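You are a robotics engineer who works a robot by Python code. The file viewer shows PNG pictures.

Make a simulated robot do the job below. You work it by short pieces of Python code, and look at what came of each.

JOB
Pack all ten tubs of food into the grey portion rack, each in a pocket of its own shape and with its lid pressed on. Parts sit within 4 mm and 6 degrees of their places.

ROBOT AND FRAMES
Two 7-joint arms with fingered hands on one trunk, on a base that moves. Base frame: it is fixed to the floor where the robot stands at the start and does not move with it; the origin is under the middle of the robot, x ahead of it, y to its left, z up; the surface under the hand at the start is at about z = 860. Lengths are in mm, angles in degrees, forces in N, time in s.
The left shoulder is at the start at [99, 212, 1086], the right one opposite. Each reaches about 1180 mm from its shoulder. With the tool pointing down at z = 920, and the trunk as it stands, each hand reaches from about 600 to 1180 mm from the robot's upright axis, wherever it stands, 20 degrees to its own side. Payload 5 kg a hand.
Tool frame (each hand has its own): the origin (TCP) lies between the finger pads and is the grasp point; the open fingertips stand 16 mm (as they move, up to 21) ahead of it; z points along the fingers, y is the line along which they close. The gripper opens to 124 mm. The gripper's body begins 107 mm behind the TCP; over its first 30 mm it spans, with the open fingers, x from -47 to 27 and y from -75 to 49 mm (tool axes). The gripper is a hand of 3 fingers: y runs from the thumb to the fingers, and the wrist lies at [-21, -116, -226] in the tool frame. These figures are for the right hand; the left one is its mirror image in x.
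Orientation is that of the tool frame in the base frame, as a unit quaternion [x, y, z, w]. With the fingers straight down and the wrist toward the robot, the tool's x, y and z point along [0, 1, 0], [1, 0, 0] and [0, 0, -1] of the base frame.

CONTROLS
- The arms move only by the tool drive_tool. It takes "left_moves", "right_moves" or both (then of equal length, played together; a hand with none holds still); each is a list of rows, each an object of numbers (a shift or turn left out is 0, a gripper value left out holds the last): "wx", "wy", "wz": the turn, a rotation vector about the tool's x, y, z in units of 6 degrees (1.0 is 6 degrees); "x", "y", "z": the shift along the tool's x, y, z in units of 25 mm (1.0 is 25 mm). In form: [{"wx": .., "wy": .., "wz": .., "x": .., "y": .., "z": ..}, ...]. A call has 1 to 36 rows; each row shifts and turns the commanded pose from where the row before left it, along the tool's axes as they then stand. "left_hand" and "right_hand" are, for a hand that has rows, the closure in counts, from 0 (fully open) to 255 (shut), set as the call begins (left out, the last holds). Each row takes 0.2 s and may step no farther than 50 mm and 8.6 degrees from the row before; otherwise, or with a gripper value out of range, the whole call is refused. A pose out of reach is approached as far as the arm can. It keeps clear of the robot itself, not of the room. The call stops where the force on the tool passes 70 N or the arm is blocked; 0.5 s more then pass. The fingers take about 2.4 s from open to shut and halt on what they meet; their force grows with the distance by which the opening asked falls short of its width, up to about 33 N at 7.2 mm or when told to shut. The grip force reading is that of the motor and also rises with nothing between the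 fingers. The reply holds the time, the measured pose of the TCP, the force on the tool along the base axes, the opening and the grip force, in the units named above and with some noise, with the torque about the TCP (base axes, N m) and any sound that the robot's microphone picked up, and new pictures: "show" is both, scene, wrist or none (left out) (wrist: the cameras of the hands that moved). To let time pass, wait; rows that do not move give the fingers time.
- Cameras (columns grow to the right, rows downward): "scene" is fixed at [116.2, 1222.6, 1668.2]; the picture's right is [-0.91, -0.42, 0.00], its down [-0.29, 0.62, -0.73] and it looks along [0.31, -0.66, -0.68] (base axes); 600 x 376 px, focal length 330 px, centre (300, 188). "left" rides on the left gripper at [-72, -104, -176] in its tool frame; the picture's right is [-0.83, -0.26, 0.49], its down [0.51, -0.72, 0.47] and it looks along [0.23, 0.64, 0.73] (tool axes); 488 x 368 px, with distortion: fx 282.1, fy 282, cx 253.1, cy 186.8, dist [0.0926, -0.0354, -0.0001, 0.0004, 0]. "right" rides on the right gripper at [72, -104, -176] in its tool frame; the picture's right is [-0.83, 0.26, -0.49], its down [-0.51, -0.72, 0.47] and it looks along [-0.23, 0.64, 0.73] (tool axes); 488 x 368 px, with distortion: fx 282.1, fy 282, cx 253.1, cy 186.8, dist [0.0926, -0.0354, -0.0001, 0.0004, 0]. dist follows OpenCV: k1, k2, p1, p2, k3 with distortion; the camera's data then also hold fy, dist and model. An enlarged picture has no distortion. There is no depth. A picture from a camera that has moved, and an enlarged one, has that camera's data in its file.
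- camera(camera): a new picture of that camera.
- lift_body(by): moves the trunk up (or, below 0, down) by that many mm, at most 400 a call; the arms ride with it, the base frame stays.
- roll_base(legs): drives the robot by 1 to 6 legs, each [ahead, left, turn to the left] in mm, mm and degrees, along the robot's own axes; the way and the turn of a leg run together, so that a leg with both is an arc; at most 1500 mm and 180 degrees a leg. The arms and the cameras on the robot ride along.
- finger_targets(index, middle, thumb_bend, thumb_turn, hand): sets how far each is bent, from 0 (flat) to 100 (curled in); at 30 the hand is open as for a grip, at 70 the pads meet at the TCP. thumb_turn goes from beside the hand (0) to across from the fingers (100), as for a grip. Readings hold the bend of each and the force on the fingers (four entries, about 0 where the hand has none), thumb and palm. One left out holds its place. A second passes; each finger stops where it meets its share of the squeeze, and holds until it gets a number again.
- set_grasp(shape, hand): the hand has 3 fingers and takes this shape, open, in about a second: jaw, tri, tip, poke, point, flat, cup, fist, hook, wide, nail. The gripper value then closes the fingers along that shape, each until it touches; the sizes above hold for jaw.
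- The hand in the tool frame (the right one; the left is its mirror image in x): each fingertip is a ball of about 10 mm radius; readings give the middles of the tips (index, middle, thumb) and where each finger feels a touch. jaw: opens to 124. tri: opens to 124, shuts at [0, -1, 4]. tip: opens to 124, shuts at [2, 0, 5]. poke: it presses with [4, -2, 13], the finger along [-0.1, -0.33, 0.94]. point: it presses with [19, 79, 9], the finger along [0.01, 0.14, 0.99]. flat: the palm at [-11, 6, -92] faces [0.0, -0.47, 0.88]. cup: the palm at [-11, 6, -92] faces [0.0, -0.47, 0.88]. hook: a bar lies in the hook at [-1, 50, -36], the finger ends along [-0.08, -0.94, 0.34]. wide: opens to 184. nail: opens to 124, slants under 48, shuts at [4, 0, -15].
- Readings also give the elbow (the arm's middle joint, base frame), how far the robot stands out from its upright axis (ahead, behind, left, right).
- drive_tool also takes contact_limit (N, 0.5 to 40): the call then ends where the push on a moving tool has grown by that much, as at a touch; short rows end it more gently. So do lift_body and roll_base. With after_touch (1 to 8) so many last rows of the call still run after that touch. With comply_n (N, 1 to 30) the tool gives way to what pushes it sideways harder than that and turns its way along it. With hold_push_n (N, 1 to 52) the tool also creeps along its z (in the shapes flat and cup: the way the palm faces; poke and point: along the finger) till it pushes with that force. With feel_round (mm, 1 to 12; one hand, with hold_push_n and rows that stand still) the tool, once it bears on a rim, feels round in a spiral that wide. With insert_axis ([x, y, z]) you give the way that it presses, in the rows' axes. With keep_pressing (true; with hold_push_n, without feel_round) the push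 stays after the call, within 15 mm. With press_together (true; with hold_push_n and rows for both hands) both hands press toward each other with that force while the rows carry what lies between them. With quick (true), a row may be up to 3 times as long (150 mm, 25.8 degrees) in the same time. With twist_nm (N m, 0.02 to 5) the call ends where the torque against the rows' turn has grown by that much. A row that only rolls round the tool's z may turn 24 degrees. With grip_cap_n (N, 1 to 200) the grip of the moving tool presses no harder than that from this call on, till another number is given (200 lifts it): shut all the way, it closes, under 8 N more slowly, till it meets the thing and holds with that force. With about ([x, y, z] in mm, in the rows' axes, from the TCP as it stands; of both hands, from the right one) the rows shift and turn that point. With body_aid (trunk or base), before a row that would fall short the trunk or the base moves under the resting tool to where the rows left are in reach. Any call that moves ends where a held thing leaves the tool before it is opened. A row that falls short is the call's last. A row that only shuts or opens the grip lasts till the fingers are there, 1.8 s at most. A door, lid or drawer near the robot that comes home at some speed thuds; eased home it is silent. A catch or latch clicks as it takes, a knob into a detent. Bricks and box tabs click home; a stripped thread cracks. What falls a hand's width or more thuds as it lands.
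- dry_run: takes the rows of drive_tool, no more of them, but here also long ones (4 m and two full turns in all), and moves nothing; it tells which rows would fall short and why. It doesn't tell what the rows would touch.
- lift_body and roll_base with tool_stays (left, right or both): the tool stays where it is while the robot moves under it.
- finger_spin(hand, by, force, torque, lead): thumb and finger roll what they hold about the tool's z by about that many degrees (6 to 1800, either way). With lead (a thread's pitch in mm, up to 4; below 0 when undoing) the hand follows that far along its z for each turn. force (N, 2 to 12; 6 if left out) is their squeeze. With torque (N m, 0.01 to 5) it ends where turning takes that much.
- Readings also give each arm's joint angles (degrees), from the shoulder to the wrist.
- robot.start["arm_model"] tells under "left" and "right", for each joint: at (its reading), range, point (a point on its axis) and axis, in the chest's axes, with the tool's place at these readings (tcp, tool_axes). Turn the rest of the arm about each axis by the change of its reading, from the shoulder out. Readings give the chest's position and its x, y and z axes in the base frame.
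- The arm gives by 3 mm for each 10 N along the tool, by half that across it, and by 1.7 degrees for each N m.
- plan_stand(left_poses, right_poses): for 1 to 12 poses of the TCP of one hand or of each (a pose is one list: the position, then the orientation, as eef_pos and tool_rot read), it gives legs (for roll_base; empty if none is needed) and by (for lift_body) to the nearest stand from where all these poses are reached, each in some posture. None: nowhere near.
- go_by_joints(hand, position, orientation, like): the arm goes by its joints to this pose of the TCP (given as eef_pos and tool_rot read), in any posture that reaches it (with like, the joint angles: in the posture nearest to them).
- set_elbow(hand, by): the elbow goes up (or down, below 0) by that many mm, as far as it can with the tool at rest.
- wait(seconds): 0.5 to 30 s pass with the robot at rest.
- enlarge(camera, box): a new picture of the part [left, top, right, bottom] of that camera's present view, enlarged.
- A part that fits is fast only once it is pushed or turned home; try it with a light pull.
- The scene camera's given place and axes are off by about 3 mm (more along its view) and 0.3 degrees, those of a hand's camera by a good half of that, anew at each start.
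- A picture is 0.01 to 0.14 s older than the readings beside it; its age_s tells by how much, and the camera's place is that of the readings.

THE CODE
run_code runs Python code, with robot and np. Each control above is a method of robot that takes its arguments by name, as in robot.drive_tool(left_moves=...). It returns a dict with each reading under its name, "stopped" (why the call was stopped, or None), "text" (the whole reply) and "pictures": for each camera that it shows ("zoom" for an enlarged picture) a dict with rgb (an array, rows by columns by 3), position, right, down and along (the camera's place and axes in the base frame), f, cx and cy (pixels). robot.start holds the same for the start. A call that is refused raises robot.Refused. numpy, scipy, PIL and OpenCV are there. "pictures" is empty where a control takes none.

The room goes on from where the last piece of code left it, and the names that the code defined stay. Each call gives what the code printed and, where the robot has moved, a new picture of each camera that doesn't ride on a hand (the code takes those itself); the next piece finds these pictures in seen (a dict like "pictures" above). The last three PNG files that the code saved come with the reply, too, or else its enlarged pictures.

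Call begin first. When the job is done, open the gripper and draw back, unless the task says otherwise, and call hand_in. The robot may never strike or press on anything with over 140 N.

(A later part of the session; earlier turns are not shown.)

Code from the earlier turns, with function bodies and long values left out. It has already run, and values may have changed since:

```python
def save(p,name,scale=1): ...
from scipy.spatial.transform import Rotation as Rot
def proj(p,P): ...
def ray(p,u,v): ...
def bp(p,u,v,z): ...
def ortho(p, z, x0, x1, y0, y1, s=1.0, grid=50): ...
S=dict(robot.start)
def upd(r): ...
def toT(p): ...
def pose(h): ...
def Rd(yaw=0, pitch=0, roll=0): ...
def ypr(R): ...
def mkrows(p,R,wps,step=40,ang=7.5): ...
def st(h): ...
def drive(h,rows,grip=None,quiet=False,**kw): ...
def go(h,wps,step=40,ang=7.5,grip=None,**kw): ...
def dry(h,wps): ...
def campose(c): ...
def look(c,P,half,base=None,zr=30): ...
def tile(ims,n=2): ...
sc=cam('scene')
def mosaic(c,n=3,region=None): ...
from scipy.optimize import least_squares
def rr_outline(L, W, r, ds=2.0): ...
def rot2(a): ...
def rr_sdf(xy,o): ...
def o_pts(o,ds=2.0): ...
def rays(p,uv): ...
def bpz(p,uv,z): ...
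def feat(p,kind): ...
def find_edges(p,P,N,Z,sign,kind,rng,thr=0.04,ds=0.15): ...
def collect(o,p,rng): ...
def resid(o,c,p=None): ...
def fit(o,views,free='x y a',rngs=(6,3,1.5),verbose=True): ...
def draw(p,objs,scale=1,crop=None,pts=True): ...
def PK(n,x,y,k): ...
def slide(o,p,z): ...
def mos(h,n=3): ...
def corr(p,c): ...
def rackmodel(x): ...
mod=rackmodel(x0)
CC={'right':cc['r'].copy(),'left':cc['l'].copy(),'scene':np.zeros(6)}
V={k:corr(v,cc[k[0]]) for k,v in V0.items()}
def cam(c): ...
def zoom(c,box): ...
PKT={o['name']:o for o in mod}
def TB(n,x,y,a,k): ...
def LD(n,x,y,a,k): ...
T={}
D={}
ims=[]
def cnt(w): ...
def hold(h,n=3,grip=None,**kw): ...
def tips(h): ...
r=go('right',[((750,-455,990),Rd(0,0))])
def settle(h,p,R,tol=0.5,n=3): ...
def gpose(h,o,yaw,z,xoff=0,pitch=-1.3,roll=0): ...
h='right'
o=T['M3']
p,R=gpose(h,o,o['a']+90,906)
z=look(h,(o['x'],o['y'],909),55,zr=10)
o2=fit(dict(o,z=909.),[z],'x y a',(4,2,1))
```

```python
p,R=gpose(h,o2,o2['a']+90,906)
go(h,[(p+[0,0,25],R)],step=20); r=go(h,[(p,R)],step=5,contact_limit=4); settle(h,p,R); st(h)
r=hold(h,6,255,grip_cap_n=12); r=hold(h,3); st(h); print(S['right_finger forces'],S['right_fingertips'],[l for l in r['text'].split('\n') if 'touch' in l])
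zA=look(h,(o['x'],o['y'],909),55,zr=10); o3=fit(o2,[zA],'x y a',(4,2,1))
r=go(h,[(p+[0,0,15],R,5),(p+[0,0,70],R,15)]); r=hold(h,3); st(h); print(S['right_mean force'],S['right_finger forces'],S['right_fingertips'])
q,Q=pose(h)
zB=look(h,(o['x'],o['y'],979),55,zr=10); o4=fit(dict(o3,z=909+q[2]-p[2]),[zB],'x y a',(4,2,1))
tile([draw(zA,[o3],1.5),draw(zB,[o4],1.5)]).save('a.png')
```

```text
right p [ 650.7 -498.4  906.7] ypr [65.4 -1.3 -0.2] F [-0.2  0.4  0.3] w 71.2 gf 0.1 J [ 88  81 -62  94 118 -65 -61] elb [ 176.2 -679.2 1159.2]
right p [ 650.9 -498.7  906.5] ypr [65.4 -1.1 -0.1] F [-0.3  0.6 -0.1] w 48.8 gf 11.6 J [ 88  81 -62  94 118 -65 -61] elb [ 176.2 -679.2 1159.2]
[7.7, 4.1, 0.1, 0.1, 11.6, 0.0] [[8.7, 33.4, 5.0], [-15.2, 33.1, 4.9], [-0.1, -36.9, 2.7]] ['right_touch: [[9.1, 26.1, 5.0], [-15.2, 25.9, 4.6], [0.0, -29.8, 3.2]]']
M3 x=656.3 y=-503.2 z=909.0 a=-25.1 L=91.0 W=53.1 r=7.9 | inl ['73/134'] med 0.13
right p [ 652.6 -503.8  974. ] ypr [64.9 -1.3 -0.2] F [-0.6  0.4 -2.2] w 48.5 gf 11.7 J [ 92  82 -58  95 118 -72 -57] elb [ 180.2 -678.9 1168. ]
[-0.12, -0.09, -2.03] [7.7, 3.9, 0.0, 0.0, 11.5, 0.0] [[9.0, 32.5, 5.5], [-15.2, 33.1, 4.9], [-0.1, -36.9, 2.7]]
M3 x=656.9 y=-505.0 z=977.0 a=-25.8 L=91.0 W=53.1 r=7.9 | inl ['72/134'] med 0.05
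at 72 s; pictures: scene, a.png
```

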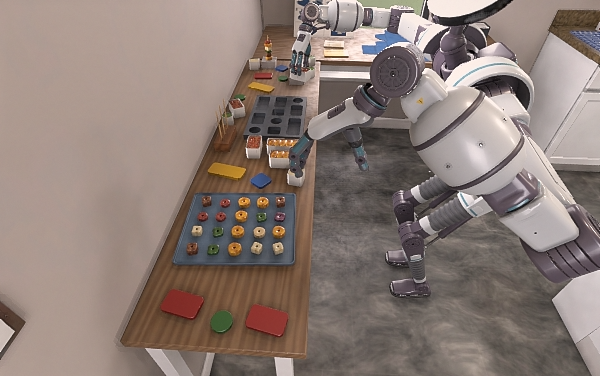

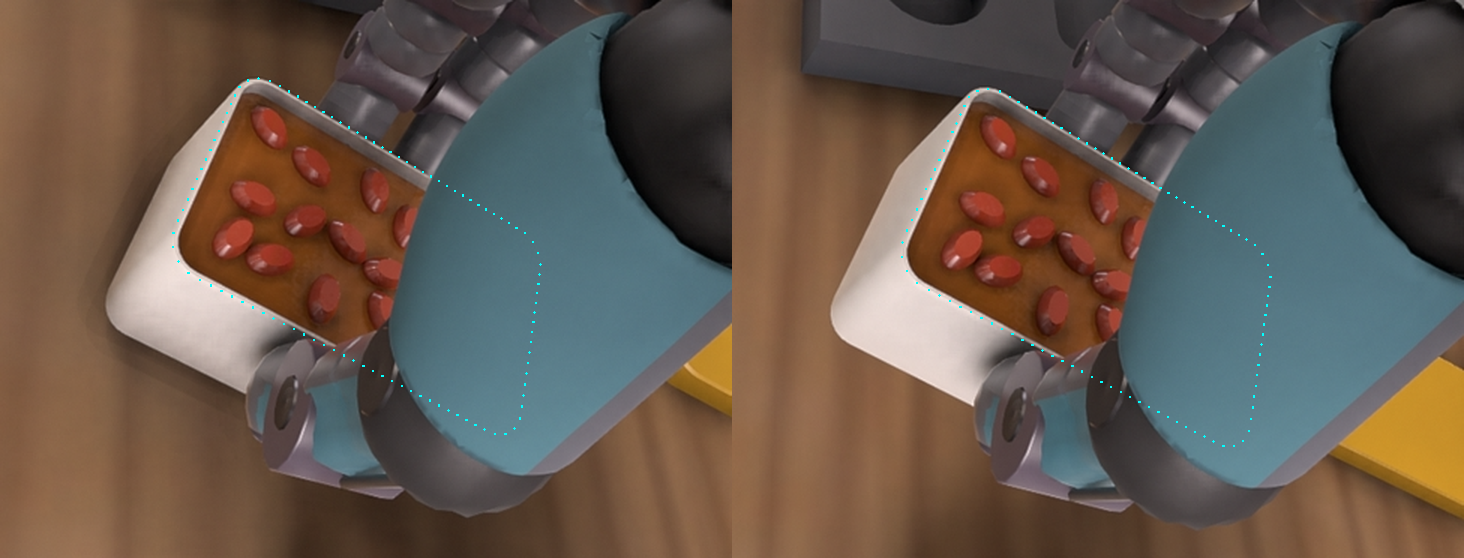

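```python
np.set_printoptions(precision=2,suppress=True,linewidth=170)
for i in range(3):
    upd(robot.wait(seconds=0.5)); p_,R_=pose(h); c=cam(h); print(p_,ypr(R_),R_.T@(c['position']-p_))
p0,R_0=pose(h); cum=np.zeros(3)
for d in [(0,1,0)]*4+[(0,-1,0)]*4+[(1,0,0)]*3+[(-1,0,0)]*3+[(0,0,-1)]*2+[(0,0,1)]*2:
    d=np.array(d,float); cum+=d
    drive(h,[dict(x=d[0]/25,y=d[1]/25,z=d[2]/25)],quiet=True); a=R_0.T@(pose(h)[0]-p0)
    upd(robot.wait(seconds=0.6)); b=R_0.T@(pose(h)[0]-p0)
    print(cum,a,b,S['clock'])
```

```text
[ 652.55 -503.84  974.  ] [64.93 -1.27 -0.19] [  74.89 -101.11 -174.9 ]
[ 652.55 -503.84  974.  ] [64.93 -1.27 -0.19] [  74.89 -101.11 -174.9 ]
[ 652.55 -503.84  974.  ] [64.93 -1.27 -0.19] [  74.88 -101.21 -175.  ]
[0. 1. 0.] [ 0.82  0.26 -0.5 ] [ 0.82  0.36 -0.59] 74.8
[0. 2. 0.] [-0.98  2.02 -2.35] [-0.98  2.02 -2.35] 75.9
[0. 3. 0.] [-0.08  3.52 -0.22] [-0.07  3.62 -0.32] 76.9
[0. 4. 0.] [-0.9   3.28 -0.72] [-0.9   3.28 -0.82] 77.9
[0. 3. 0.] [-0.09  3.34 -1.43] [-0.09  3.44 -1.32] 79.1
[0. 2. 0.] [-1.06  2.31 -1.65] [-1.17  2.22 -1.65] 80.4
[0. 1. 0.] [-1.16  2.32 -1.65] [-1.16  2.32 -1.65] 81.2
[0. 0. 0.] [ 1.47 -0.48 -0.72] [ 1.46 -0.58 -0.82] 82.2
[1. 0. 0.] [ 1.49 -0.17 -1.01] [ 1.58 -0.28 -1.01] 83.3
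[2. 0. 0.] [ 3.9  -0.   -2.11] [ 3.8   0.01 -2.41] 84.4
[3. 0. 0.] [ 4.04  0.59 -2.  ] [ 4.13  0.48 -2.  ] 85.5
[2. 0. 0.] [1.46 0.9  0.42] [1.46 0.9  0.32] 86.7
[1. 0. 0.] [1.36 0.91 0.22] [1.06 0.83 0.01] 87.5
[0. 0. 0.] [ 1.5   1.62 -0.77] [ 1.51  1.72 -0.77] 88.6
[ 0.  0. -1.] [ 1.5   1.62 -0.77] [ 1.5   1.62 -0.77] 89.6
[ 0.  0. -2.] [ 0.36 -0.46 -3.01] [ 0.26 -0.45 -3.31] 90.7
[ 0.  0. -1.] [-1.45  1.04 -1.97] [-1.45  1.04 -1.97] 91.9
[0. 0. 0.] [ 0.15  0.91 -0.98] [ 0.15  0.91 -0.98] 93.0
at 93 s; pictures: scene
```

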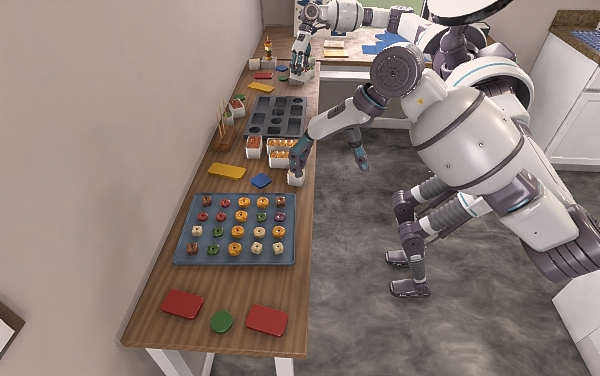

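```python
# constant camera mounts in the tool frame
def mount_now(h):
    upd(robot.wait(seconds=0.5)); p_,R_=pose(h); c=cam(h)
    return R_.T@(c['position']-p_), R_.T@np.stack([c['right'],c['down'],c['along']],1)
MT={}
for hh in('right','left'):
    MT[hh]=mount_now(hh); print(hh,MT[hh][0]); print(np.round(MT[hh][1].T,4))
def at_pose(pic,h,p,R):
    q=dict(pic); q['position']=np.asarray(p)+R@MT[h][0]; M=R@MT[h][1]
    q['right'],q['down'],q['along']=M[:,0],M[:,1],M[:,2]; return q
# held frame: tool at origin with yaw 0
for nm,z_ in(('A',zA),('B',zB)):
    print(nm,z_['position'],z_['f'],z_['cx'],z_['cy'])
    pic=at_pose(z_,h,(0,0,0),Rd(0,-1.3))
    oo=fit(dict(o2,x=0,y=-4,z=2.5,a=90),[pic],'x y a',(5,3,1.5,1))
    oo=fit(oo,[pic],'x y z a',(1,1))
```

```text
right [  74.31 -102.28 -175.02]
[[-0.83  0.26 -0.49]
 [-0.51 -0.72  0.47]
 [-0.24  0.64  0.73]]
left [ -71.94 -105.53 -176.1 ]
[[-0.83 -0.26  0.49]
 [ 0.5  -0.72  0.47]
 [ 0.23  0.64  0.73]]
A [ 540.26 -565.54 1077.27] 602.2 231.9 32.9
M3 x=0.0 y=-4.6 z=2.5 a=89.6 L=91.0 W=53.1 r=7.9 | inl ['73/134'] med 0.05
M3 x=-0.5 y=-4.4 z=3.3 a=89.5 L=91.0 W=53.1 r=7.9 | inl ['73/134'] med 0.02
B [ 539.79 -567.06 1146.47] 607.3 229.8 39.0
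M3 x=-0.1 y=-4.9 z=2.5 a=89.3 L=91.0 W=53.1 r=7.9 | inl ['73/134'] med 0.10
M3 x=-0.8 y=-4.7 z=3.5 a=89.1 L=91.0 W=53.1 r=7.9 | inl ['73/134'] med 0.08
at 94 s; pictures: scene
```

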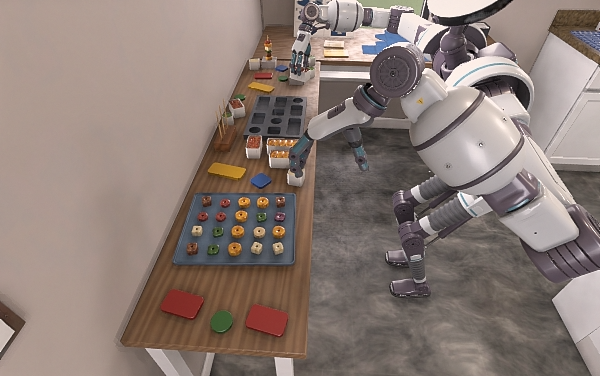

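```python
def locate(p,objs,rngs=(3,1.5,1),rot=True,minfrac=0.35):
    # correction of the camera so that it matches the fixed objects
    x=np.zeros(6)
    def mv(x):
        q=dict(p); q['position']=p['position']+x[:3]; Rm=Rot.from_rotvec(np.radians(x[3:])).as_matrix()
        for k in('right','down','along'): q[k]=Rm@p[k]
        return q
    feat(p,'lum')
    for rng in rngs:
        Cs=[(o,collect(o,mv(x),rng)) for o in objs]; Cs=[(o,c) for o,c in Cs if len(c['uv'])>minfrac*c['n']]
        s=least_squares(lambda x:np.r_[np.concatenate([resid(o,c,mv(x)) for o,c in Cs]),np.repeat(x[3:]/(0.3 if rot else 0.003)*0.05,10),np.repeat(x[:3]/1.5*0.05,10)],x,loss='cauchy',f_scale=max(0.2,rng/5)); x=s.x
    return mv(x),x,len(Cs),np.median(np.abs(s.fun))
def tcp_of(pic,h):
    M=np.stack([pic['right'],pic['down'],pic['along']],1); R=M@MT[h][1].T
    return pic['position']-R@MT[h][0],R
r=go(h,[((655,-480,1000),R),((659,-330,1000),Rd(0,-1.3))],step=25,ang=5); st(h)
cum=np.zeros(3); rec=[]
for d in [(0,0,0)]+[(0,1,0)]*3+[(1,0,0)]*3+[(0,-1,0)]*3+[(-1,0,0)]*3:
    d=np.array(d,float); cum+=d
    drive(h,[dict(x=d[0]/25,y=d[1]/25,z=d[2]/25)],quiet=True); upd(robot.wait(seconds=0.5))
    z=zoom(h,[20,50,264,234]); z2,x,n,m=locate(z,mod)
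    a,A=pose(h); b,B=tcp_of(z,h); c,C_=tcp_of(z2,h); cmd=np.array([659+cum[1],-330+cum[0],1000])
    rec.append((a-cmd,b-cmd,c-cmd))
    print(cum,'read',a-cmd,'cam',b-cmd,'vis',c-cmd,ypr(A),ypr(B),ypr(C_),n,round(m,2))
print(np.std(rec,0))
draw(z2,mod,2).save('a.png')
```

```text
right p [ 660.55 -331.58 1000.3 ] ypr [-0.31 -1.42  0.56] F [-0.    0.54 -2.4 ] w 48.2 gf 11.7 J [ 99  76 -62 127  60 -74  53] elb [ 231.9  -664.31 1155.8 ]
[0. 0. 0.] read [ 1.03 -0.73  1.3 ] cam [ 0.21 -0.76 -0.57] vis [-0.2  -2.24 -1.58] [-0.06 -1.33  0.49] [-0.06 -1.36  0.4 ] [-0.02 -1.64  0.65] 7 0.06
[0. 1. 0.] read [ 0.07 -0.64  1.3 ] cam [-0.75 -0.66 -0.67] vis [-1.16 -2.16 -1.56] [-0.06 -1.33  0.49] [-0.05 -1.36  0.4 ] [-0.01 -1.62  0.65] 7 0.06
[0. 2. 0.] read [-0.56 -0.78  1.5 ] cam [-1.79 -1.06  0.06] vis [-0.97 -2.22 -1.22] [-0.06 -1.33  0.49] [-0.13 -1.37  0.46] [ 0.   -1.6   0.65] 6 0.06
[0. 3. 0.] read [-0.8  -0.22  1.7 ] cam [ 0.72 -1.39 -0.39] vis [-0.74 -2.21 -1.01] [-0.06 -1.33  0.49] [ 0.05 -1.45  0.31] [ 0.01 -1.6   0.65] 6 0.06
[1. 3. 0.] read [ 0.14 -1.27  0.1 ] cam [ 0.41 -2.95  0.11] vis [-0.73 -2.26 -1.75] [-0.06 -1.33  0.49] [-0.12 -1.43  0.44] [ 0.01 -1.59  0.64] 6 0.07
[2. 3. 0.] read [ 0.33 -0.41  0.3 ] cam [-1.01 -1.34 -0.03] vis [-0.61 -2.28 -1.57] [-0.06 -1.33  0.49] [-0.07 -1.36  0.44] [ 0.   -1.6   0.64] 6 0.06
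[3. 3. 0.] read [ 0.52 -0.95  0.9 ] cam [ 0.82 -1.86 -0.02] vis [-0.48 -2.32 -1.35] [-0.06 -1.33  0.49] [-0.08 -1.28  0.4 ] [ 0.01 -1.6   0.65] 6 0.06
[3. 2. 0.] read [ 0.24 -1.2  -0.3 ] cam [-0.96 -0.67  0.05] vis [-0.31 -2.42 -1.17] [-0.06 -1.33  0.49] [ 0.04 -1.33  0.5 ] [-0.01 -1.6   0.63] 6 0.06
[3. 1. 0.] read [-0.24 -2.23  0.6 ] cam [ 0.51 -1.73  0.87] vis [-0.49 -2.57 -1.32] [-0.06 -1.33  0.49] [-0.03 -1.37  0.46] [-0.02 -1.62  0.64] 7 0.06
[3. 0. 0.] read [-0.27 -1.29  2.  ] cam [-0.14 -1.01  1.23] vis [-0.37 -1.73 -1.15] [-0.06 -1.33  0.49] [-0.04 -1.32  0.41] [-0.   -1.62  0.65] 7 0.07
[2. 0. 0.] read [-0.59  0.8   0.1 ] cam [-0.04 -0.17  0.32] vis [-0.15 -1.86 -1.93] [-0.06 -1.33  0.49] [-0.03 -1.28  0.37] [-0.01 -1.61  0.65] 7 0.06
[1. 0. 0.] read [ 0.24 -0.99 -0.2 ] cam [-1.56 -1.53 -0.96] vis [-0.82 -2.04 -1.72] [-0.06 -1.33  0.49] [-0.03 -1.4   0.45] [ 0.02 -1.59  0.66] 7 0.06
[0. 0. 0.] read [ 0.4 -0.7  0.5] cam [-1.48 -0.91  0.32] vis [-0.7  -2.12 -1.52] [-0.06 -1.33  0.49] [-0.06 -1.25  0.39] [ 0.01 -1.61  0.66] 7 0.06
[[0.49 0.67 0.72]
 [0.88 0.67 0.58]
 [0.29 0.21 0.26]]
at 110 s; pictures: scene, a.png
```

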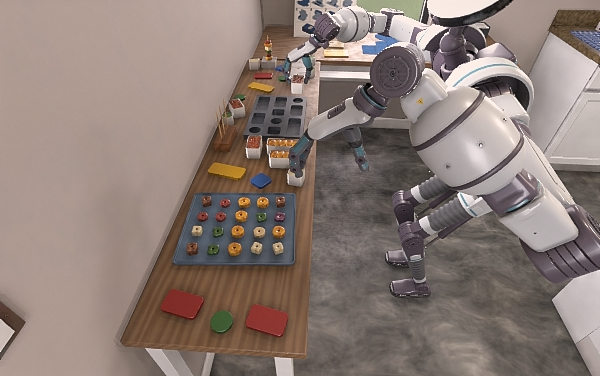

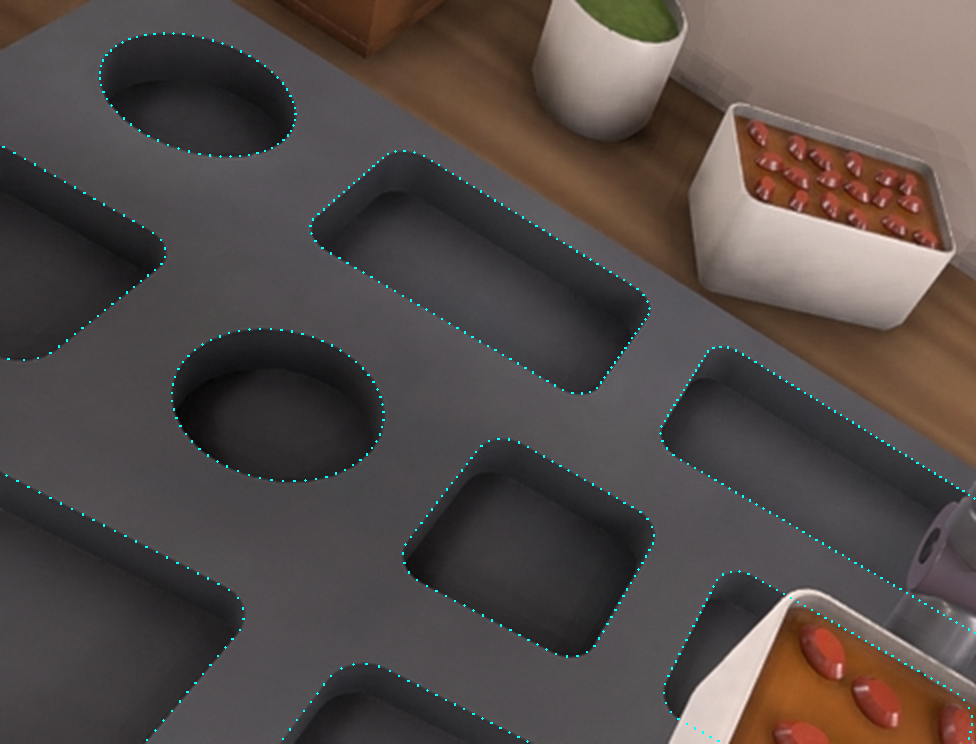

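```python
MT['right']=(np.array([73.4,-102.3,-174.4]),MT['right'][1])
MT['left']=(np.array([-72.,-104,-176])+MT['left'][1]@CC['left'][:3],MT['left'][1])
CMD={'right':(np.array([659.,-330.8,1000.3]),pose('right')[1]),'left':pose('left')}
def resync(h): CMD[h]=pose(h)
def go(h,wps,step=40,ang=7.5,grip=None,blend=0.3,**kw):
    p,R=CMD[h]; rows=mkrows(p,R,wps,step,ang)
    for i in range(0,len(rows),36):
        r=drive(h,rows[i:i+36],grip,**kw)
        if r['stopped']: break
    q,Q=pose(h)
    Rt=R
    for w in wps: Rt=w[1] if w[1] is not None else Rt
    pt=np.asarray(wps[-1][0],float)
    if r['stopped']:
        if len(wps)==1 and np.linalg.norm(pt-p)>0:
            d=(pt-p)/np.linalg.norm(pt-p); pc=p+d*((q-p)@d)
            CMD[h]=(pc,R if np.allclose(R,Rt) else Q) if np.linalg.norm(pc-q)<4 else (q,Q)
        else: CMD[h]=(q,Q)
    else:
        e=q-pt; rv=Rot.from_matrix(Q@Rt.T).as_rotvec()
        if np.linalg.norm(e)>5 or np.degrees(np.linalg.norm(rv))>2: print('  !! off target',e,np.degrees(rv))
        if np.linalg.norm(e)>5 and blend>0: CMD[h]=(q,Q)
        else: CMD[h]=(pt+blend*e,Rot.from_rotvec(rv*min(1,blend*2.5)).as_matrix()@Rt)
    return r
def rel(h,d,dR=None,**kw):
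    p,R=CMD[h]; return go(h,[(p+np.asarray(d,float),R if dR is None else dR@R)],blend=0,**kw)
def Rz(a): return Rot.from_euler('z',a,degrees=True).as_matrix()
BOX={'right':[130,170,330,321],'left':[176,170,376,321]}
def inhand(h,o,Rg,zrel,show=None,rngs=(6,3,1.5,1),free='x y a',z=None):
    # Rg: tool orientation (yaw 0) in which the thing is level
    if z is None:
        b=cam(h); b=at_pose(b,h,(0,0,0),Rg)
        z=look(h,(0,0,zrel),(36,max(36,o.get('L',60)/2+4)),base=b,zr=15)
    pic=at_pose(z,h,(0,0,0),Rg)
    oo=fit(dict(o,z=zrel),[pic],free,rngs); return oo,pic
def tool_for(oo,Rg,xy,a,ztop):
    Y=Rz(a-oo['a']); return np.array([xy[0],xy[1],ztop])-Y@np.array([oo['x'],oo['y'],oo['z']]),Y@Rg
Rg=Rd(0,-1.1,-0.1)
ih,pic=inhand(h,dict(o2,x=0,y=-4.5,a=90),Rg,3.0)
P_=PKT['C2']; pt,Rt=tool_for(ih,Rg,(P_['x'],P_['y']),P_['a'],885+50+10)
go(h,[(pt+[0,0,30],Rt),(pt,Rt)],step=20); st(h)
def vis_tcp(h,objs,box=None):
    z=zoom(h,box or ([20,70,274,261] if h=='right' else [232,70,486,261])); z2,x,n,m=locate(z,objs); c,C_=tcp_of(z2,h)
    print('  vis: n',n,'med %.2f'%m,'corr',x); return c,C_,z2
c,C_,z2=vis_tcp(h,mod); print(c-pt,ypr(C_),ypr(Rt))
ih2,pic=inhand(h,ih,Rg,3.0)
tile([draw(z2,mod,1.5),draw(pic,[ih2],1.5)]).save('a.png')
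```

```text
M3 x=-1.2 y=-5.5 z=3.0 a=89.5 L=91.0 W=53.1 r=7.9 | inl ['73/134'] med 0.11
right p [ 661.43 -260.82  941.4 ] ypr [ 0.37 -0.96 -0.6 ] F [ 1.26  0.47 -1.9 ] w 47.3 gf 12.3 J [ 95  67 -66 128  50 -77  60] elb [ 284.01 -638.77 1122.8 ]
  vis: n 6 med 0.06 corr [-0.45 -2.61 -2.11  0.27 -0.32  0.02]
[ 0.3  -1.6  -2.02] [ 0.6  -1.11 -0.25] [ 0.36 -1.1  -0.1 ]
M3 x=-1.1 y=-5.1 z=3.0 a=88.7 L=91.0 W=53.1 r=7.9 | inl ['73/134'] med 0.23
at 112 s; pictures: scene, a.png
```

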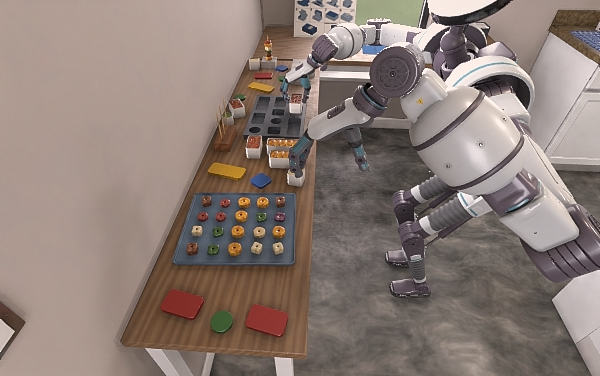

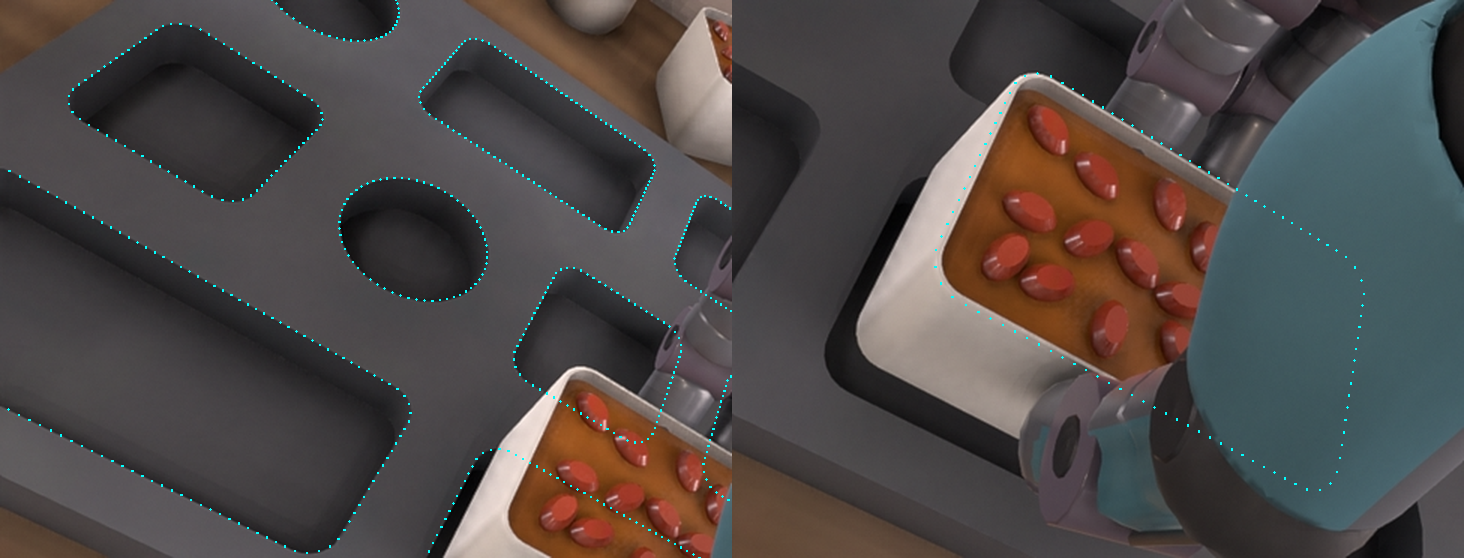

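```python
def xform(p,t,Rm):
    # camera expressed in a frame with origin t, axes Rm
    q=dict(p); q['position']=Rm.T@(p['position']-t)
    for k in('right','down','along'): q[k]=Rm.T@p[k]
    return q
def collect2(o,p,rng):
    c=collect(o,p,rng)
    if o['mode']=='tub' and o.get('hb'):
        P,N=o_pts(o); face=((p['position'][:2]-P)*N).sum(1)/(p['position'][2]-o['z']); near=face>0.12
        if near.any():
            P,N=P[near],N[near]; n=len(P)
            uv,ok=find_edges(p,P,N,np.full(n,o['z']-o['hb']),-np.ones(n),'lum',rng,0.15)
            c=dict(p=p,uv=np.r_[c['uv'],uv[ok]],off=np.r_[c['off'],np.zeros(ok.sum())],dz=np.r_[c['dz'],np.full(ok.sum(),-o['hb'])],n=c['n']+n)
    return c
def fit6(o,pic,rngs=(3,1.5,1),sig=(9,9,2,2,2,9),verbose=True):
    # returns pose (t,R) of the top's centre; R maps local (a=0) axes
    o0=dict(o,x=0.,y=0.,z=0.,a=0.); t0=np.array([o['x'],o['y'],o['z']]); R_0=o.get('Rm',Rz(o['a'])); x=np.zeros(6); sig=np.array(sig,float)
    for k in('lum','white') if o['mode']=='tub' else (o['col'],): feat(pic,k)
    if o.get('round'): sig[5]=0.01
    P6=lambda x:(t0+x[:3],Rot.from_rotvec(np.radians(x[3:])).as_matrix()@R_0)
    for rng in rngs:
        c=collect2(o0,xform(pic,*P6(x)),rng)
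        s=least_squares(lambda x:np.r_[resid(o0,c,xform(pic,*P6(x))),np.repeat(x/sig*0.1,6)],x,loss='cauchy',f_scale=max(0.2,rng/5)); x=s.x
    t,Rm=P6(x); e=Rot.from_matrix(Rm).as_euler('zyx',degrees=True); res=s.fun[:len(c['uv'])]
    if verbose: print('  fit6',o.get('name'),'t',t,'a %.2f tilt_y %.2f tilt_x %.2f'%tuple(e),'inl %d/%d med %.2f'%((np.abs(res)<.5).sum(),c['n'],np.median(np.abs(res))))
    return dict(o,x=t[0],y=t[1],z=t[2],a=e[0],Rm=Rm,t6=t,tilt=e[1:],med=np.median(np.abs(res)),ninl=(np.abs(res)<.5).sum())
def draw6(pic,o,scale=1.5):
    o0=dict(o,x=0.,y=0.,z=0.,a=0.)
    if o.get('hb'): o0['h']=o['hb']
    return draw(xform(pic,o['t6'],o['Rm']),[o0],scale)
picA=at_pose(zA,h,(0,0,0),Rg)
oA=fit(dict(ih,z=3.,y=-4.6),[picA],'x y z a t',(2,1,1)) if False else fit(dict(ih,z=3.,y=-4.6),[picA],'x y z a',(2,1,1))
for hb in(44,46,47,48,49,50):
    c=collect2(dict(oA,hb=hb),picA,3); m_=c['dz']<0; print(hb,m_.sum(),np.percentile(resid(oA,c)[m_],[10,50,90]))
```

```text
M3 x=-0.2 y=-5.4 z=2.2 a=89.6 L=91.0 W=53.1 r=7.9 | inl ['73/134'] med 0.02
44 41 [0.3  0.45 0.6 ]
46 43 [-0.27 -0.15  0.12]
47 43 [-0.6  -0.6  -0.15]
48 45 [-0.9  -0.9  -0.15]
49 45 [-1.35 -1.2  -0.3 ]
50 46 [-1.65 -1.35 -0.53]
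at 112 s; pictures: none, as the robot has not moved
```

```python
oA['hb']=45.7
a6=fit6(oA,picA); b6=fit6(oA,at_pose(zB,h,(0,0,0),Rg)); c6=fit6(oA,pic)
upd(robot.wait(seconds=3)); ih3,pic3=inhand(h,ih,Rg,2.2); d6=fit6(oA,pic3); st(h); print(S['right_finger forces'],S['right_touch'])
tile([draw6(picA,a6),draw6(pic3,d6)]).save('a.png')
```

```text
fit6 M3 t [-0.03 -5.52  1.81] a 89.76 tilt_y -0.06 tilt_x 0.24 inl 111/197 med 0.03
  fit6 M3 t [-0.23 -5.6   1.69] a 89.69 tilt_y -0.24 tilt_x 1.25 inl 114/198 med 0.04
  fit6 M3 t [ 0.13 -5.43  1.02] a 89.17 tilt_y -0.07 tilt_x 0.72 inl 113/197 med 0.04
M3 x=-0.7 y=-5.6 z=2.2 a=89.3 L=91.0 W=53.1 r=7.9 | inl ['74/134'] med 0.08
  fit6 M3 t [-0.17 -5.63  1.23] a 89.82 tilt_y -0.24 tilt_x 1.00 inl 114/197 med 0.05
right p [ 661.17 -260.94  941.9 ] ypr [ 0.37 -0.96 -0.6 ] F [-0.08  0.35 -0.8 ] w 48.0 gf 12.0 J [ 95  67 -66 128  50 -77  60] elb [ 284.01 -638.77 1122.8 ]
[7.8, 3.4, 0.0, 0.1, 11.4, 0.0] [[8.4, 26.3, 4.5], [-15.0, 25.2, 5.6], [-0.6, -28.5, 4.3]]
at 115 s; pictures: scene, a.png
```

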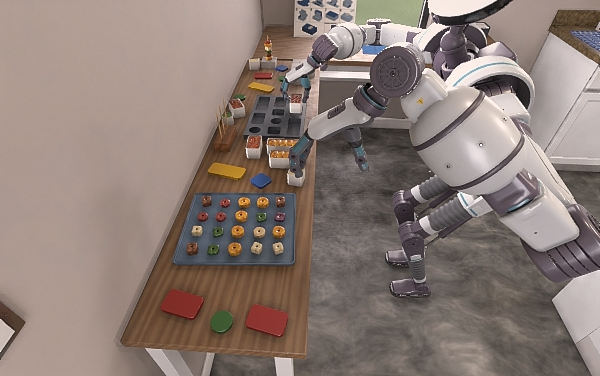

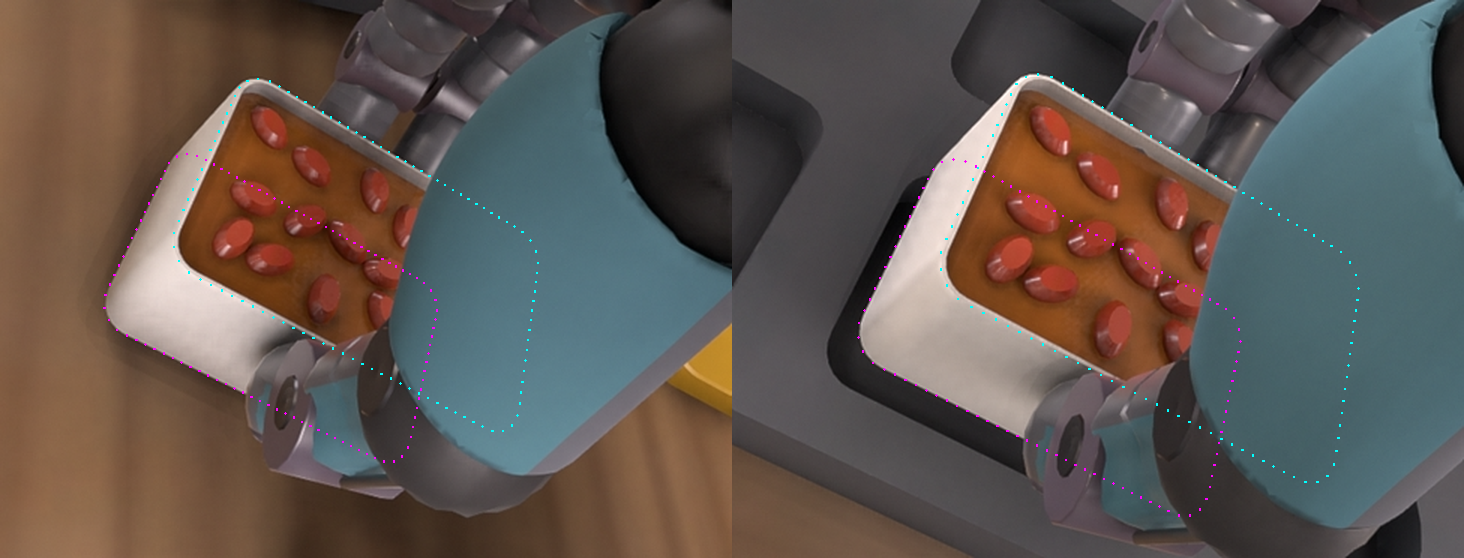

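```python
H={}   # held state
def inhand6(h,o,Rg,rngs=(3,1.5,1),**kw):
    b=at_pose(cam(h),h,(0,0,0),Rg)
    z=look(h,(0,0,o['z']),(36,max(36,o.get('L',60)/2+4)),base=b,zr=o.get('hb',12)*0.6)
    pic=at_pose(z,h,(0,0,0),Rg); return fit6(o,pic,rngs,**kw),pic
def world_of(o6,Rg,c,C_):
    A=C_@Rg.T; return c+A@o6['t6'],A@o6['Rm']
def want(o6,Rg,c,C_,tgt,a):
    tw,Rw=world_of(o6,Rg,c,C_)
    cur=np.degrees(np.arctan2(Rw[1,0],Rw[0,0]))
    if a is None: a=cur
    dR=Rz(a)@Rw.T
    return np.asarray(tgt,float)-dR@(tw-c)-c,dR,tw,Rw
def align(h,o6,Rg,tgt,a,refs,box=None,move=True):
    o6,pic=inhand6(h,o6,Rg); c,C_,z2=vis_tcp(h,refs,box)
    d,dR,tw,Rw=want(o6,Rg,c,C_,tgt,a)
    print('  obj at',tw,'err',tw-np.asarray(tgt),'rot fix',np.degrees(Rot.from_matrix(dR).as_rotvec()),'move',d,'vis-cmd',c-CMD[h][0])
    if move: rel(h,d,dR,step=10,quiet=True)
    return o6,pic,z2
tg=(P_['x'],P_['y'],884.3+50+5)
o6,pic,z2=align(h,d6,Rg,tg,P_['a'],mod)
o6,pic,z2=align(h,o6,Rg,tg,P_['a'],mod,move=False)
z0=CMD[h][0][2]
r=rel(h,(0,0,-35),step=1.5,contact_limit=5); print('down',z0-pose(h)[0][2]); st(h)
r=hold(h,3); print(S['right_mean force'])
o6,pic,z2=align(h,o6,Rg,tg,P_['a'],mod,move=False)
tile([draw(z2,mod,1.5),draw6(pic,o6)]).save('a.png')
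```

```text
fit6 M3 t [-0.22 -5.65  1.33] a 89.88 tilt_y -0.26 tilt_x 1.07 inl 114/197 med 0.04
  vis: n 6 med 0.05 corr [-0.52 -2.59 -2.14  0.29 -0.34  0.02]
  obj at [ 660.21 -267.58  941.74] err [ 1.05 -1.87  2.44] rot fix [-0.96  0.32 -0.62] move [-0.99  1.84 -2.53] vis-cmd [-0.29 -1.57 -1.42]
  fit6 M3 t [-0.22 -5.64  1.28] a 89.86 tilt_y -0.25 tilt_x 1.05 inl 114/197 med 0.06
  vis: n 6 med 0.06 corr [-0.37 -3.04 -1.33  0.35 -0.33  0.18]
  obj at [ 658.69 -265.79  939.38] err [-0.47 -0.08  0.08] rot fix [-0.26  0.34  0.18] move [ 0.44  0.08 -0.1 ] vis-cmd [-0.73 -1.66 -1.26]
STOPPED: stopped in row 20 (right hand): the force on the tool changed by as much as was asked; the commanded pose now lies on the row's line, as far along as the tool got
down 24.685385467551782
right p [ 659.12 -259.06  914.6 ] ypr [-0.46 -0.84 -1.23] F [-0.47  0.72 -1.7 ] w 47.9 gf 11.5 J [ 92  67 -66 128  46 -77  62] elb [ 284.92 -633.97 1108.3 ]
[0.0, 0.23, -1.46]
  fit6 M3 t [-2.62 -5.26  5.56] a 89.37 tilt_y 1.72 tilt_x -0.37 inl 84/197 med 0.07
  vis: n 5 med 0.06 corr [-0.17 -2.8  -1.02  0.23 -0.26  0.19]
  obj at [ 656.94 -265.51  918.41] err [ -2.22   0.2  -20.89] rot fix [ 1.17 -1.62  0.66] move [ 2.32 -0.05 21.07] vis-cmd [-0.07 -1.82 -1.82]
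at 120 s; pictures: scene, a.png
```

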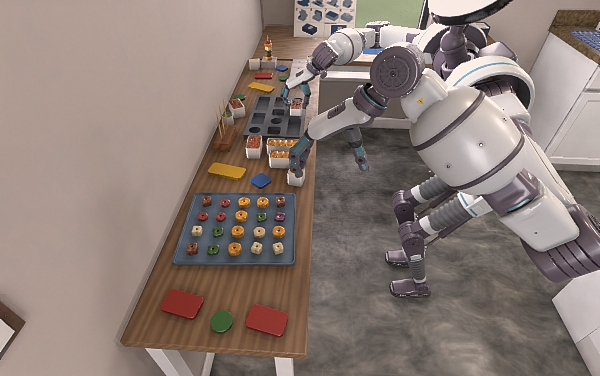

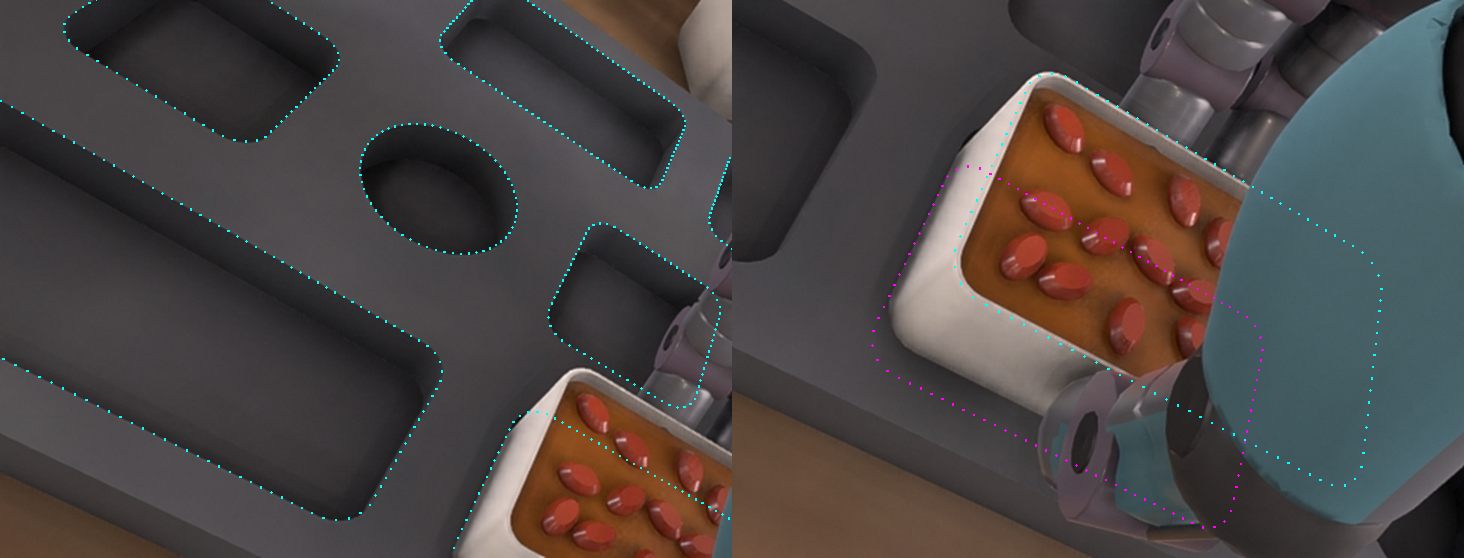

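```python
rel(h,(0,0,-1.0),quiet=True); r=hold(h,3); print(S['right_mean force'])
r=hold(h,3,cnt(64)); st(h); print(S['right_finger forces'])
rel(h,(0,0,25),step=8); rel(h,(0,0,60),step=25)
z=look(h,(P_['x']+30,P_['y']+30,900),(90,100),zr=15); z2,x,n,m=locate(z,[o for o in mod if o['name']!='C2']); print(x,n,m)
oo=fit(dict(o2,x=P_['x'],y=P_['y'],a=90,z=914.),[z2],'x y z a',(3,1.5,1))
draw(z2,[oo]+mod,2).save('a.png')
```

```text
[0.37, -0.46, 1.95]
right p [ 659.08 -259.15  914.6 ] ypr [-0.46 -0.84 -1.23] F [0.17 0.15 0.1 ] w 63.0 gf 0.1 J [ 92  67 -66 128  46 -77  62] elb [ 284.92 -633.97 1108.3 ]
[0.0, 0.0, 0.0, 0.0, 0.1, 0.1]
[-2.61 -2.13 -1.44  0.31 -0.31  0.17] 7 0.07683690151865896
M3 x=658.4 y=-265.7 z=916.2 a=89.5 L=91.0 W=53.1 r=7.9 | inl ['110/134'] med 0.06
at 126 s; pictures: scene, a.png
```

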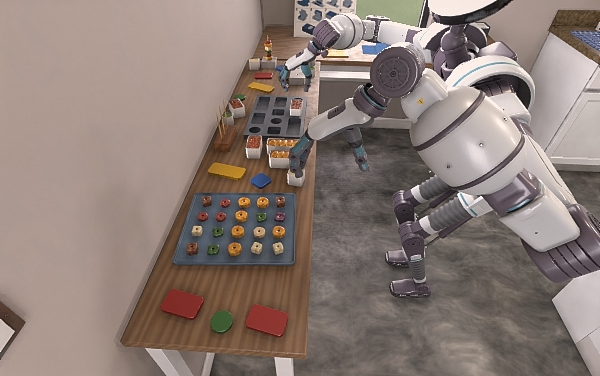

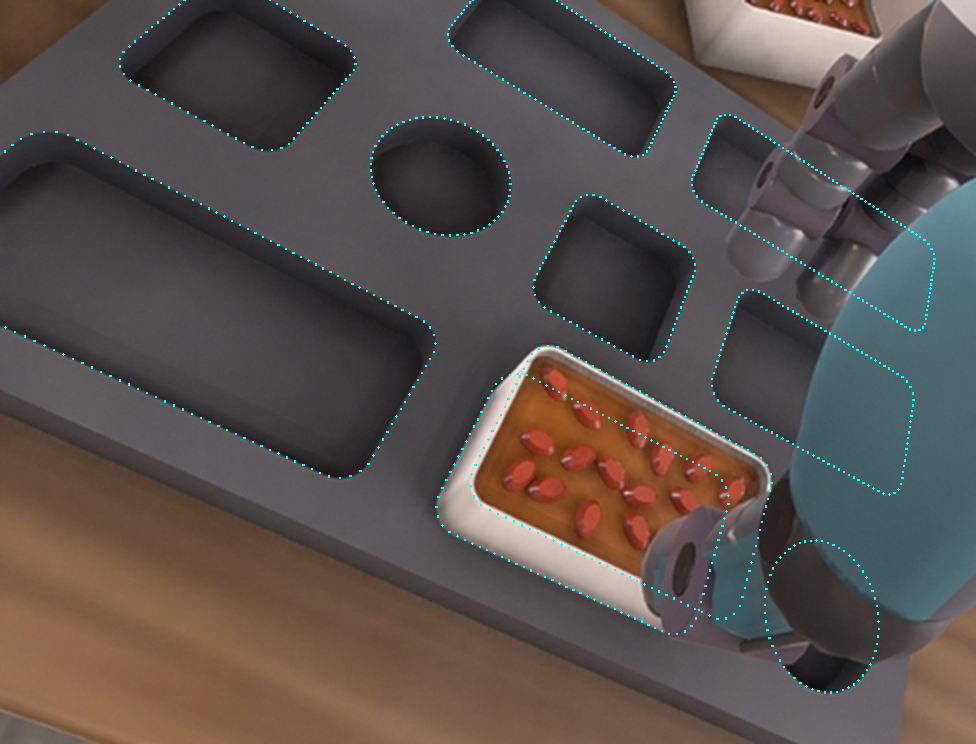

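```python
DIM={'M':dict(L=91.0,W=53.1,r=7.9),'L':dict(L=129.0,W=53.1,r=7.9),'S':dict(W=53.1,r=7.9),'R':dict(W=46.8)}
for o in T.values():
    o.pop('_C',None); o.update(DIM[o['kind']]); o['z']=909.5; o['hb']=45.7
PLACED={}
def refs():
    return [o for o in mod if o['name'] not in PLACED]
def hover(h,o,yaw,opening,z=985,pitch=-1.3,roll=0,via=(),free='x y a'):
    p,R=gpose(h,o,yaw,z,pitch=pitch,roll=roll)
    go(h,list(via)+[(p,R)],grip=cnt(opening)); hold(h,2); st(h)
    zz=look(h,(o['x'],o['y'],o['z']),max(40,o.get('L',60)/2+8),zr=10)
    # use the commanded pose (less noisy than the picture's)
    pm,Rm_=tcp_of(zz,h); zz2=at_pose(zz,h,0.65*CMD[h][0]+0.35*pm,Rm_)
    o2=fit(o,[zz2],free,(5,2,1)); o2.pop('_C'); return o2,draw(zz2,[o2],1.5)
def grab(h,o,yaw,zt,cap=12,pitch=-1.3,roll=0,yoff=0,xoff=0,lift=75):
    p,R=gpose(h,o,yaw,zt,xoff=xoff,pitch=pitch,roll=roll); p=p+R[:,1]*yoff
    go(h,[(p+[0,0,25],R)],step=20,quiet=True); r=go(h,[(p,R)],step=3,contact_limit=3,blend=0); st(h)
    if r['stopped']: return None
    return close_lift(h,o,yaw,cap,lift)
def close_lift(h,o,yaw,cap,lift=75):
    hold(h,6,255,grip_cap_n=cap); hold(h,3); st(h); print(S[h+'_finger forces'],S.get(h+'_touch'))
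    q,Q=pose(h); q=CMD[h][0]; Rg=Rz(-yaw)@Q
    xy=Rz(-yaw)@(np.array([o['x'],o['y'],o['z']])-q)
    g=dict(o,x=xy[0],y=xy[1],z=xy[2],a=o['a']-yaw); g.pop('Rm',None)
    g,pic=inhand(h,g,Rg,xy[2]); g.pop('_C')
    rel(h,(0,0,12),step=4,quiet=True); rel(h,(0,0,lift-12),step=15,quiet=True); hold(h,3); print('weight',S[h+'_mean force'],S[h+'_finger forces'])
    g6,pic=inhand6(h,g,Rg); H[h]=dict(o=g6,Rg=Rg)
    return draw6(pic,g6)
h='right'; PLACED['C2']=dict(oo,z=914.5)
o,im1=hover(h,T['R2'],100,66,via=[((660,-400,1010),Rd(30,-1.3))])
im2=grab(h,o,100,906,cap=10)
tile([im1,im2]).save('a.png')
```

```text
right p [ 610.08 -681.27  983.1 ] ypr [99.92 -1.31 -0.01] F [ 0.67 -0.48 -0.2 ] w 65.7 gf 0.1 J [  98   75  -57   64  118 -110 -104] elb [ 231.26 -666.75 1155.3 ]
R2 x=611.7 y=-678.8 z=909.5 a=0.0 W=46.8 r=8.0 | inl ['29/72'] med 0.10
right p [ 609.79 -680.09  904.9 ] ypr [100.07  -1.2    0.02] F [ 0.19 -0.07 -0.2 ] w 65.7 gf 0.0 J [  92   75  -60   64  118 -103 -109] elb [ 226.03 -662.02 1138.9 ]
right p [ 609.89 -680.12  904.7 ] ypr [100.07  -1.2    0.02] F [ 1.06  0.23 -0.5 ] w 39.3 gf 9.6 J [  92   75  -60   64  118 -103 -109] elb [ 226.03 -662.02 1138.9 ]
[6.3, 2.7, 0.0, 0.0, 9.1, 0.1] [[7.9, 21.1, 4.9], [-13.1, 19.7, 4.0], [0.8, -23.8, 3.9]]
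R2 x=0.0 y=-1.7 z=3.5 a=-100.0 W=46.8 r=8.0 | inl ['44/72'] med 0.07
weight [0.22, 0.01, -0.57] [6.3, 2.7, 0.0, 0.0, 9.2, 0.0]
  fit6 R2 t [-0.31 -1.56  3.53] a -100.00 tilt_y -1.54 tilt_x 0.10 inl 13/100 med 0.05
at 139 s; pictures: scene, a.png
```

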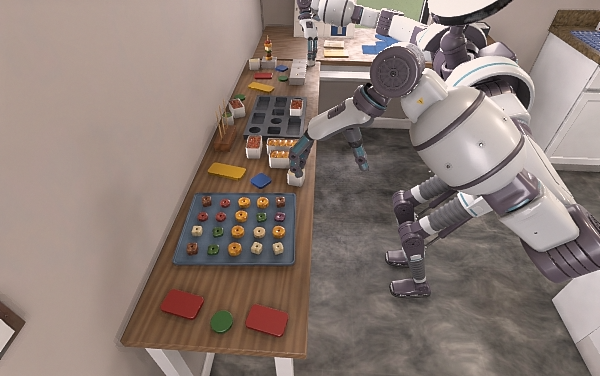

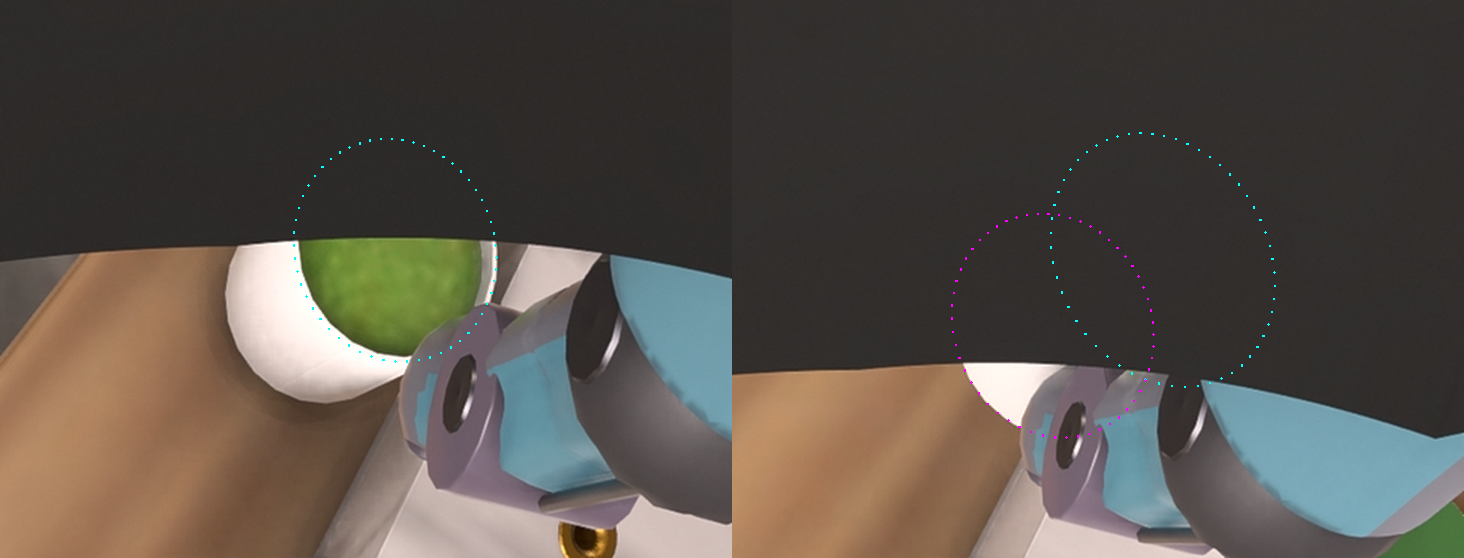

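```python
def to_pocket(h,name,yaw=None,clear=8,via=(),a=None,box=None,zsafe=975):
    o6,Rg=H[h]['o'],H[h]['Rg']; P_=PKT[name]
    if o6.get('round'): a_=o6['a']+(yaw or 0)
    else: a_=a if a is not None else P_['a']
    pt,Rt=tool_for(o6,Rg,(P_['x'],P_['y']),a_,884.3+50+clear)
    ph=pt.copy(); ph[2]=max(zsafe,pt[2])
    go(h,list(via)+[(ph,Rt)],step=25,ang=5); st(h)
    o6,pic=inhand6(h,o6,Rg,rngs=(4,2,1)); H[h]['o']=o6; H[h]['a']=None if o6.get('round') else a_
    return draw6(pic,o6)
im=to_pocket(h,'C3',0,via=[((630,-600,1000),Rd(70,-1.3))])
im.save('a.png')
```

```text
right p [ 659.55 -358.26  973.9 ] ypr [ 0.04 -0.7  -0.22] F [-1.21  0.47 -1.1 ] w 39.6 gf 9.9 J [ 93  78 -60 125  59 -70  50] elb [ 209.43 -669.58 1155.6 ]
  fit6 R2 t [ 0.94 -2.51  2.51] a -100.00 tilt_y 0.33 tilt_x 0.28 inl 64/100 med 0.09
at 144 s; pictures: scene, a.png
```

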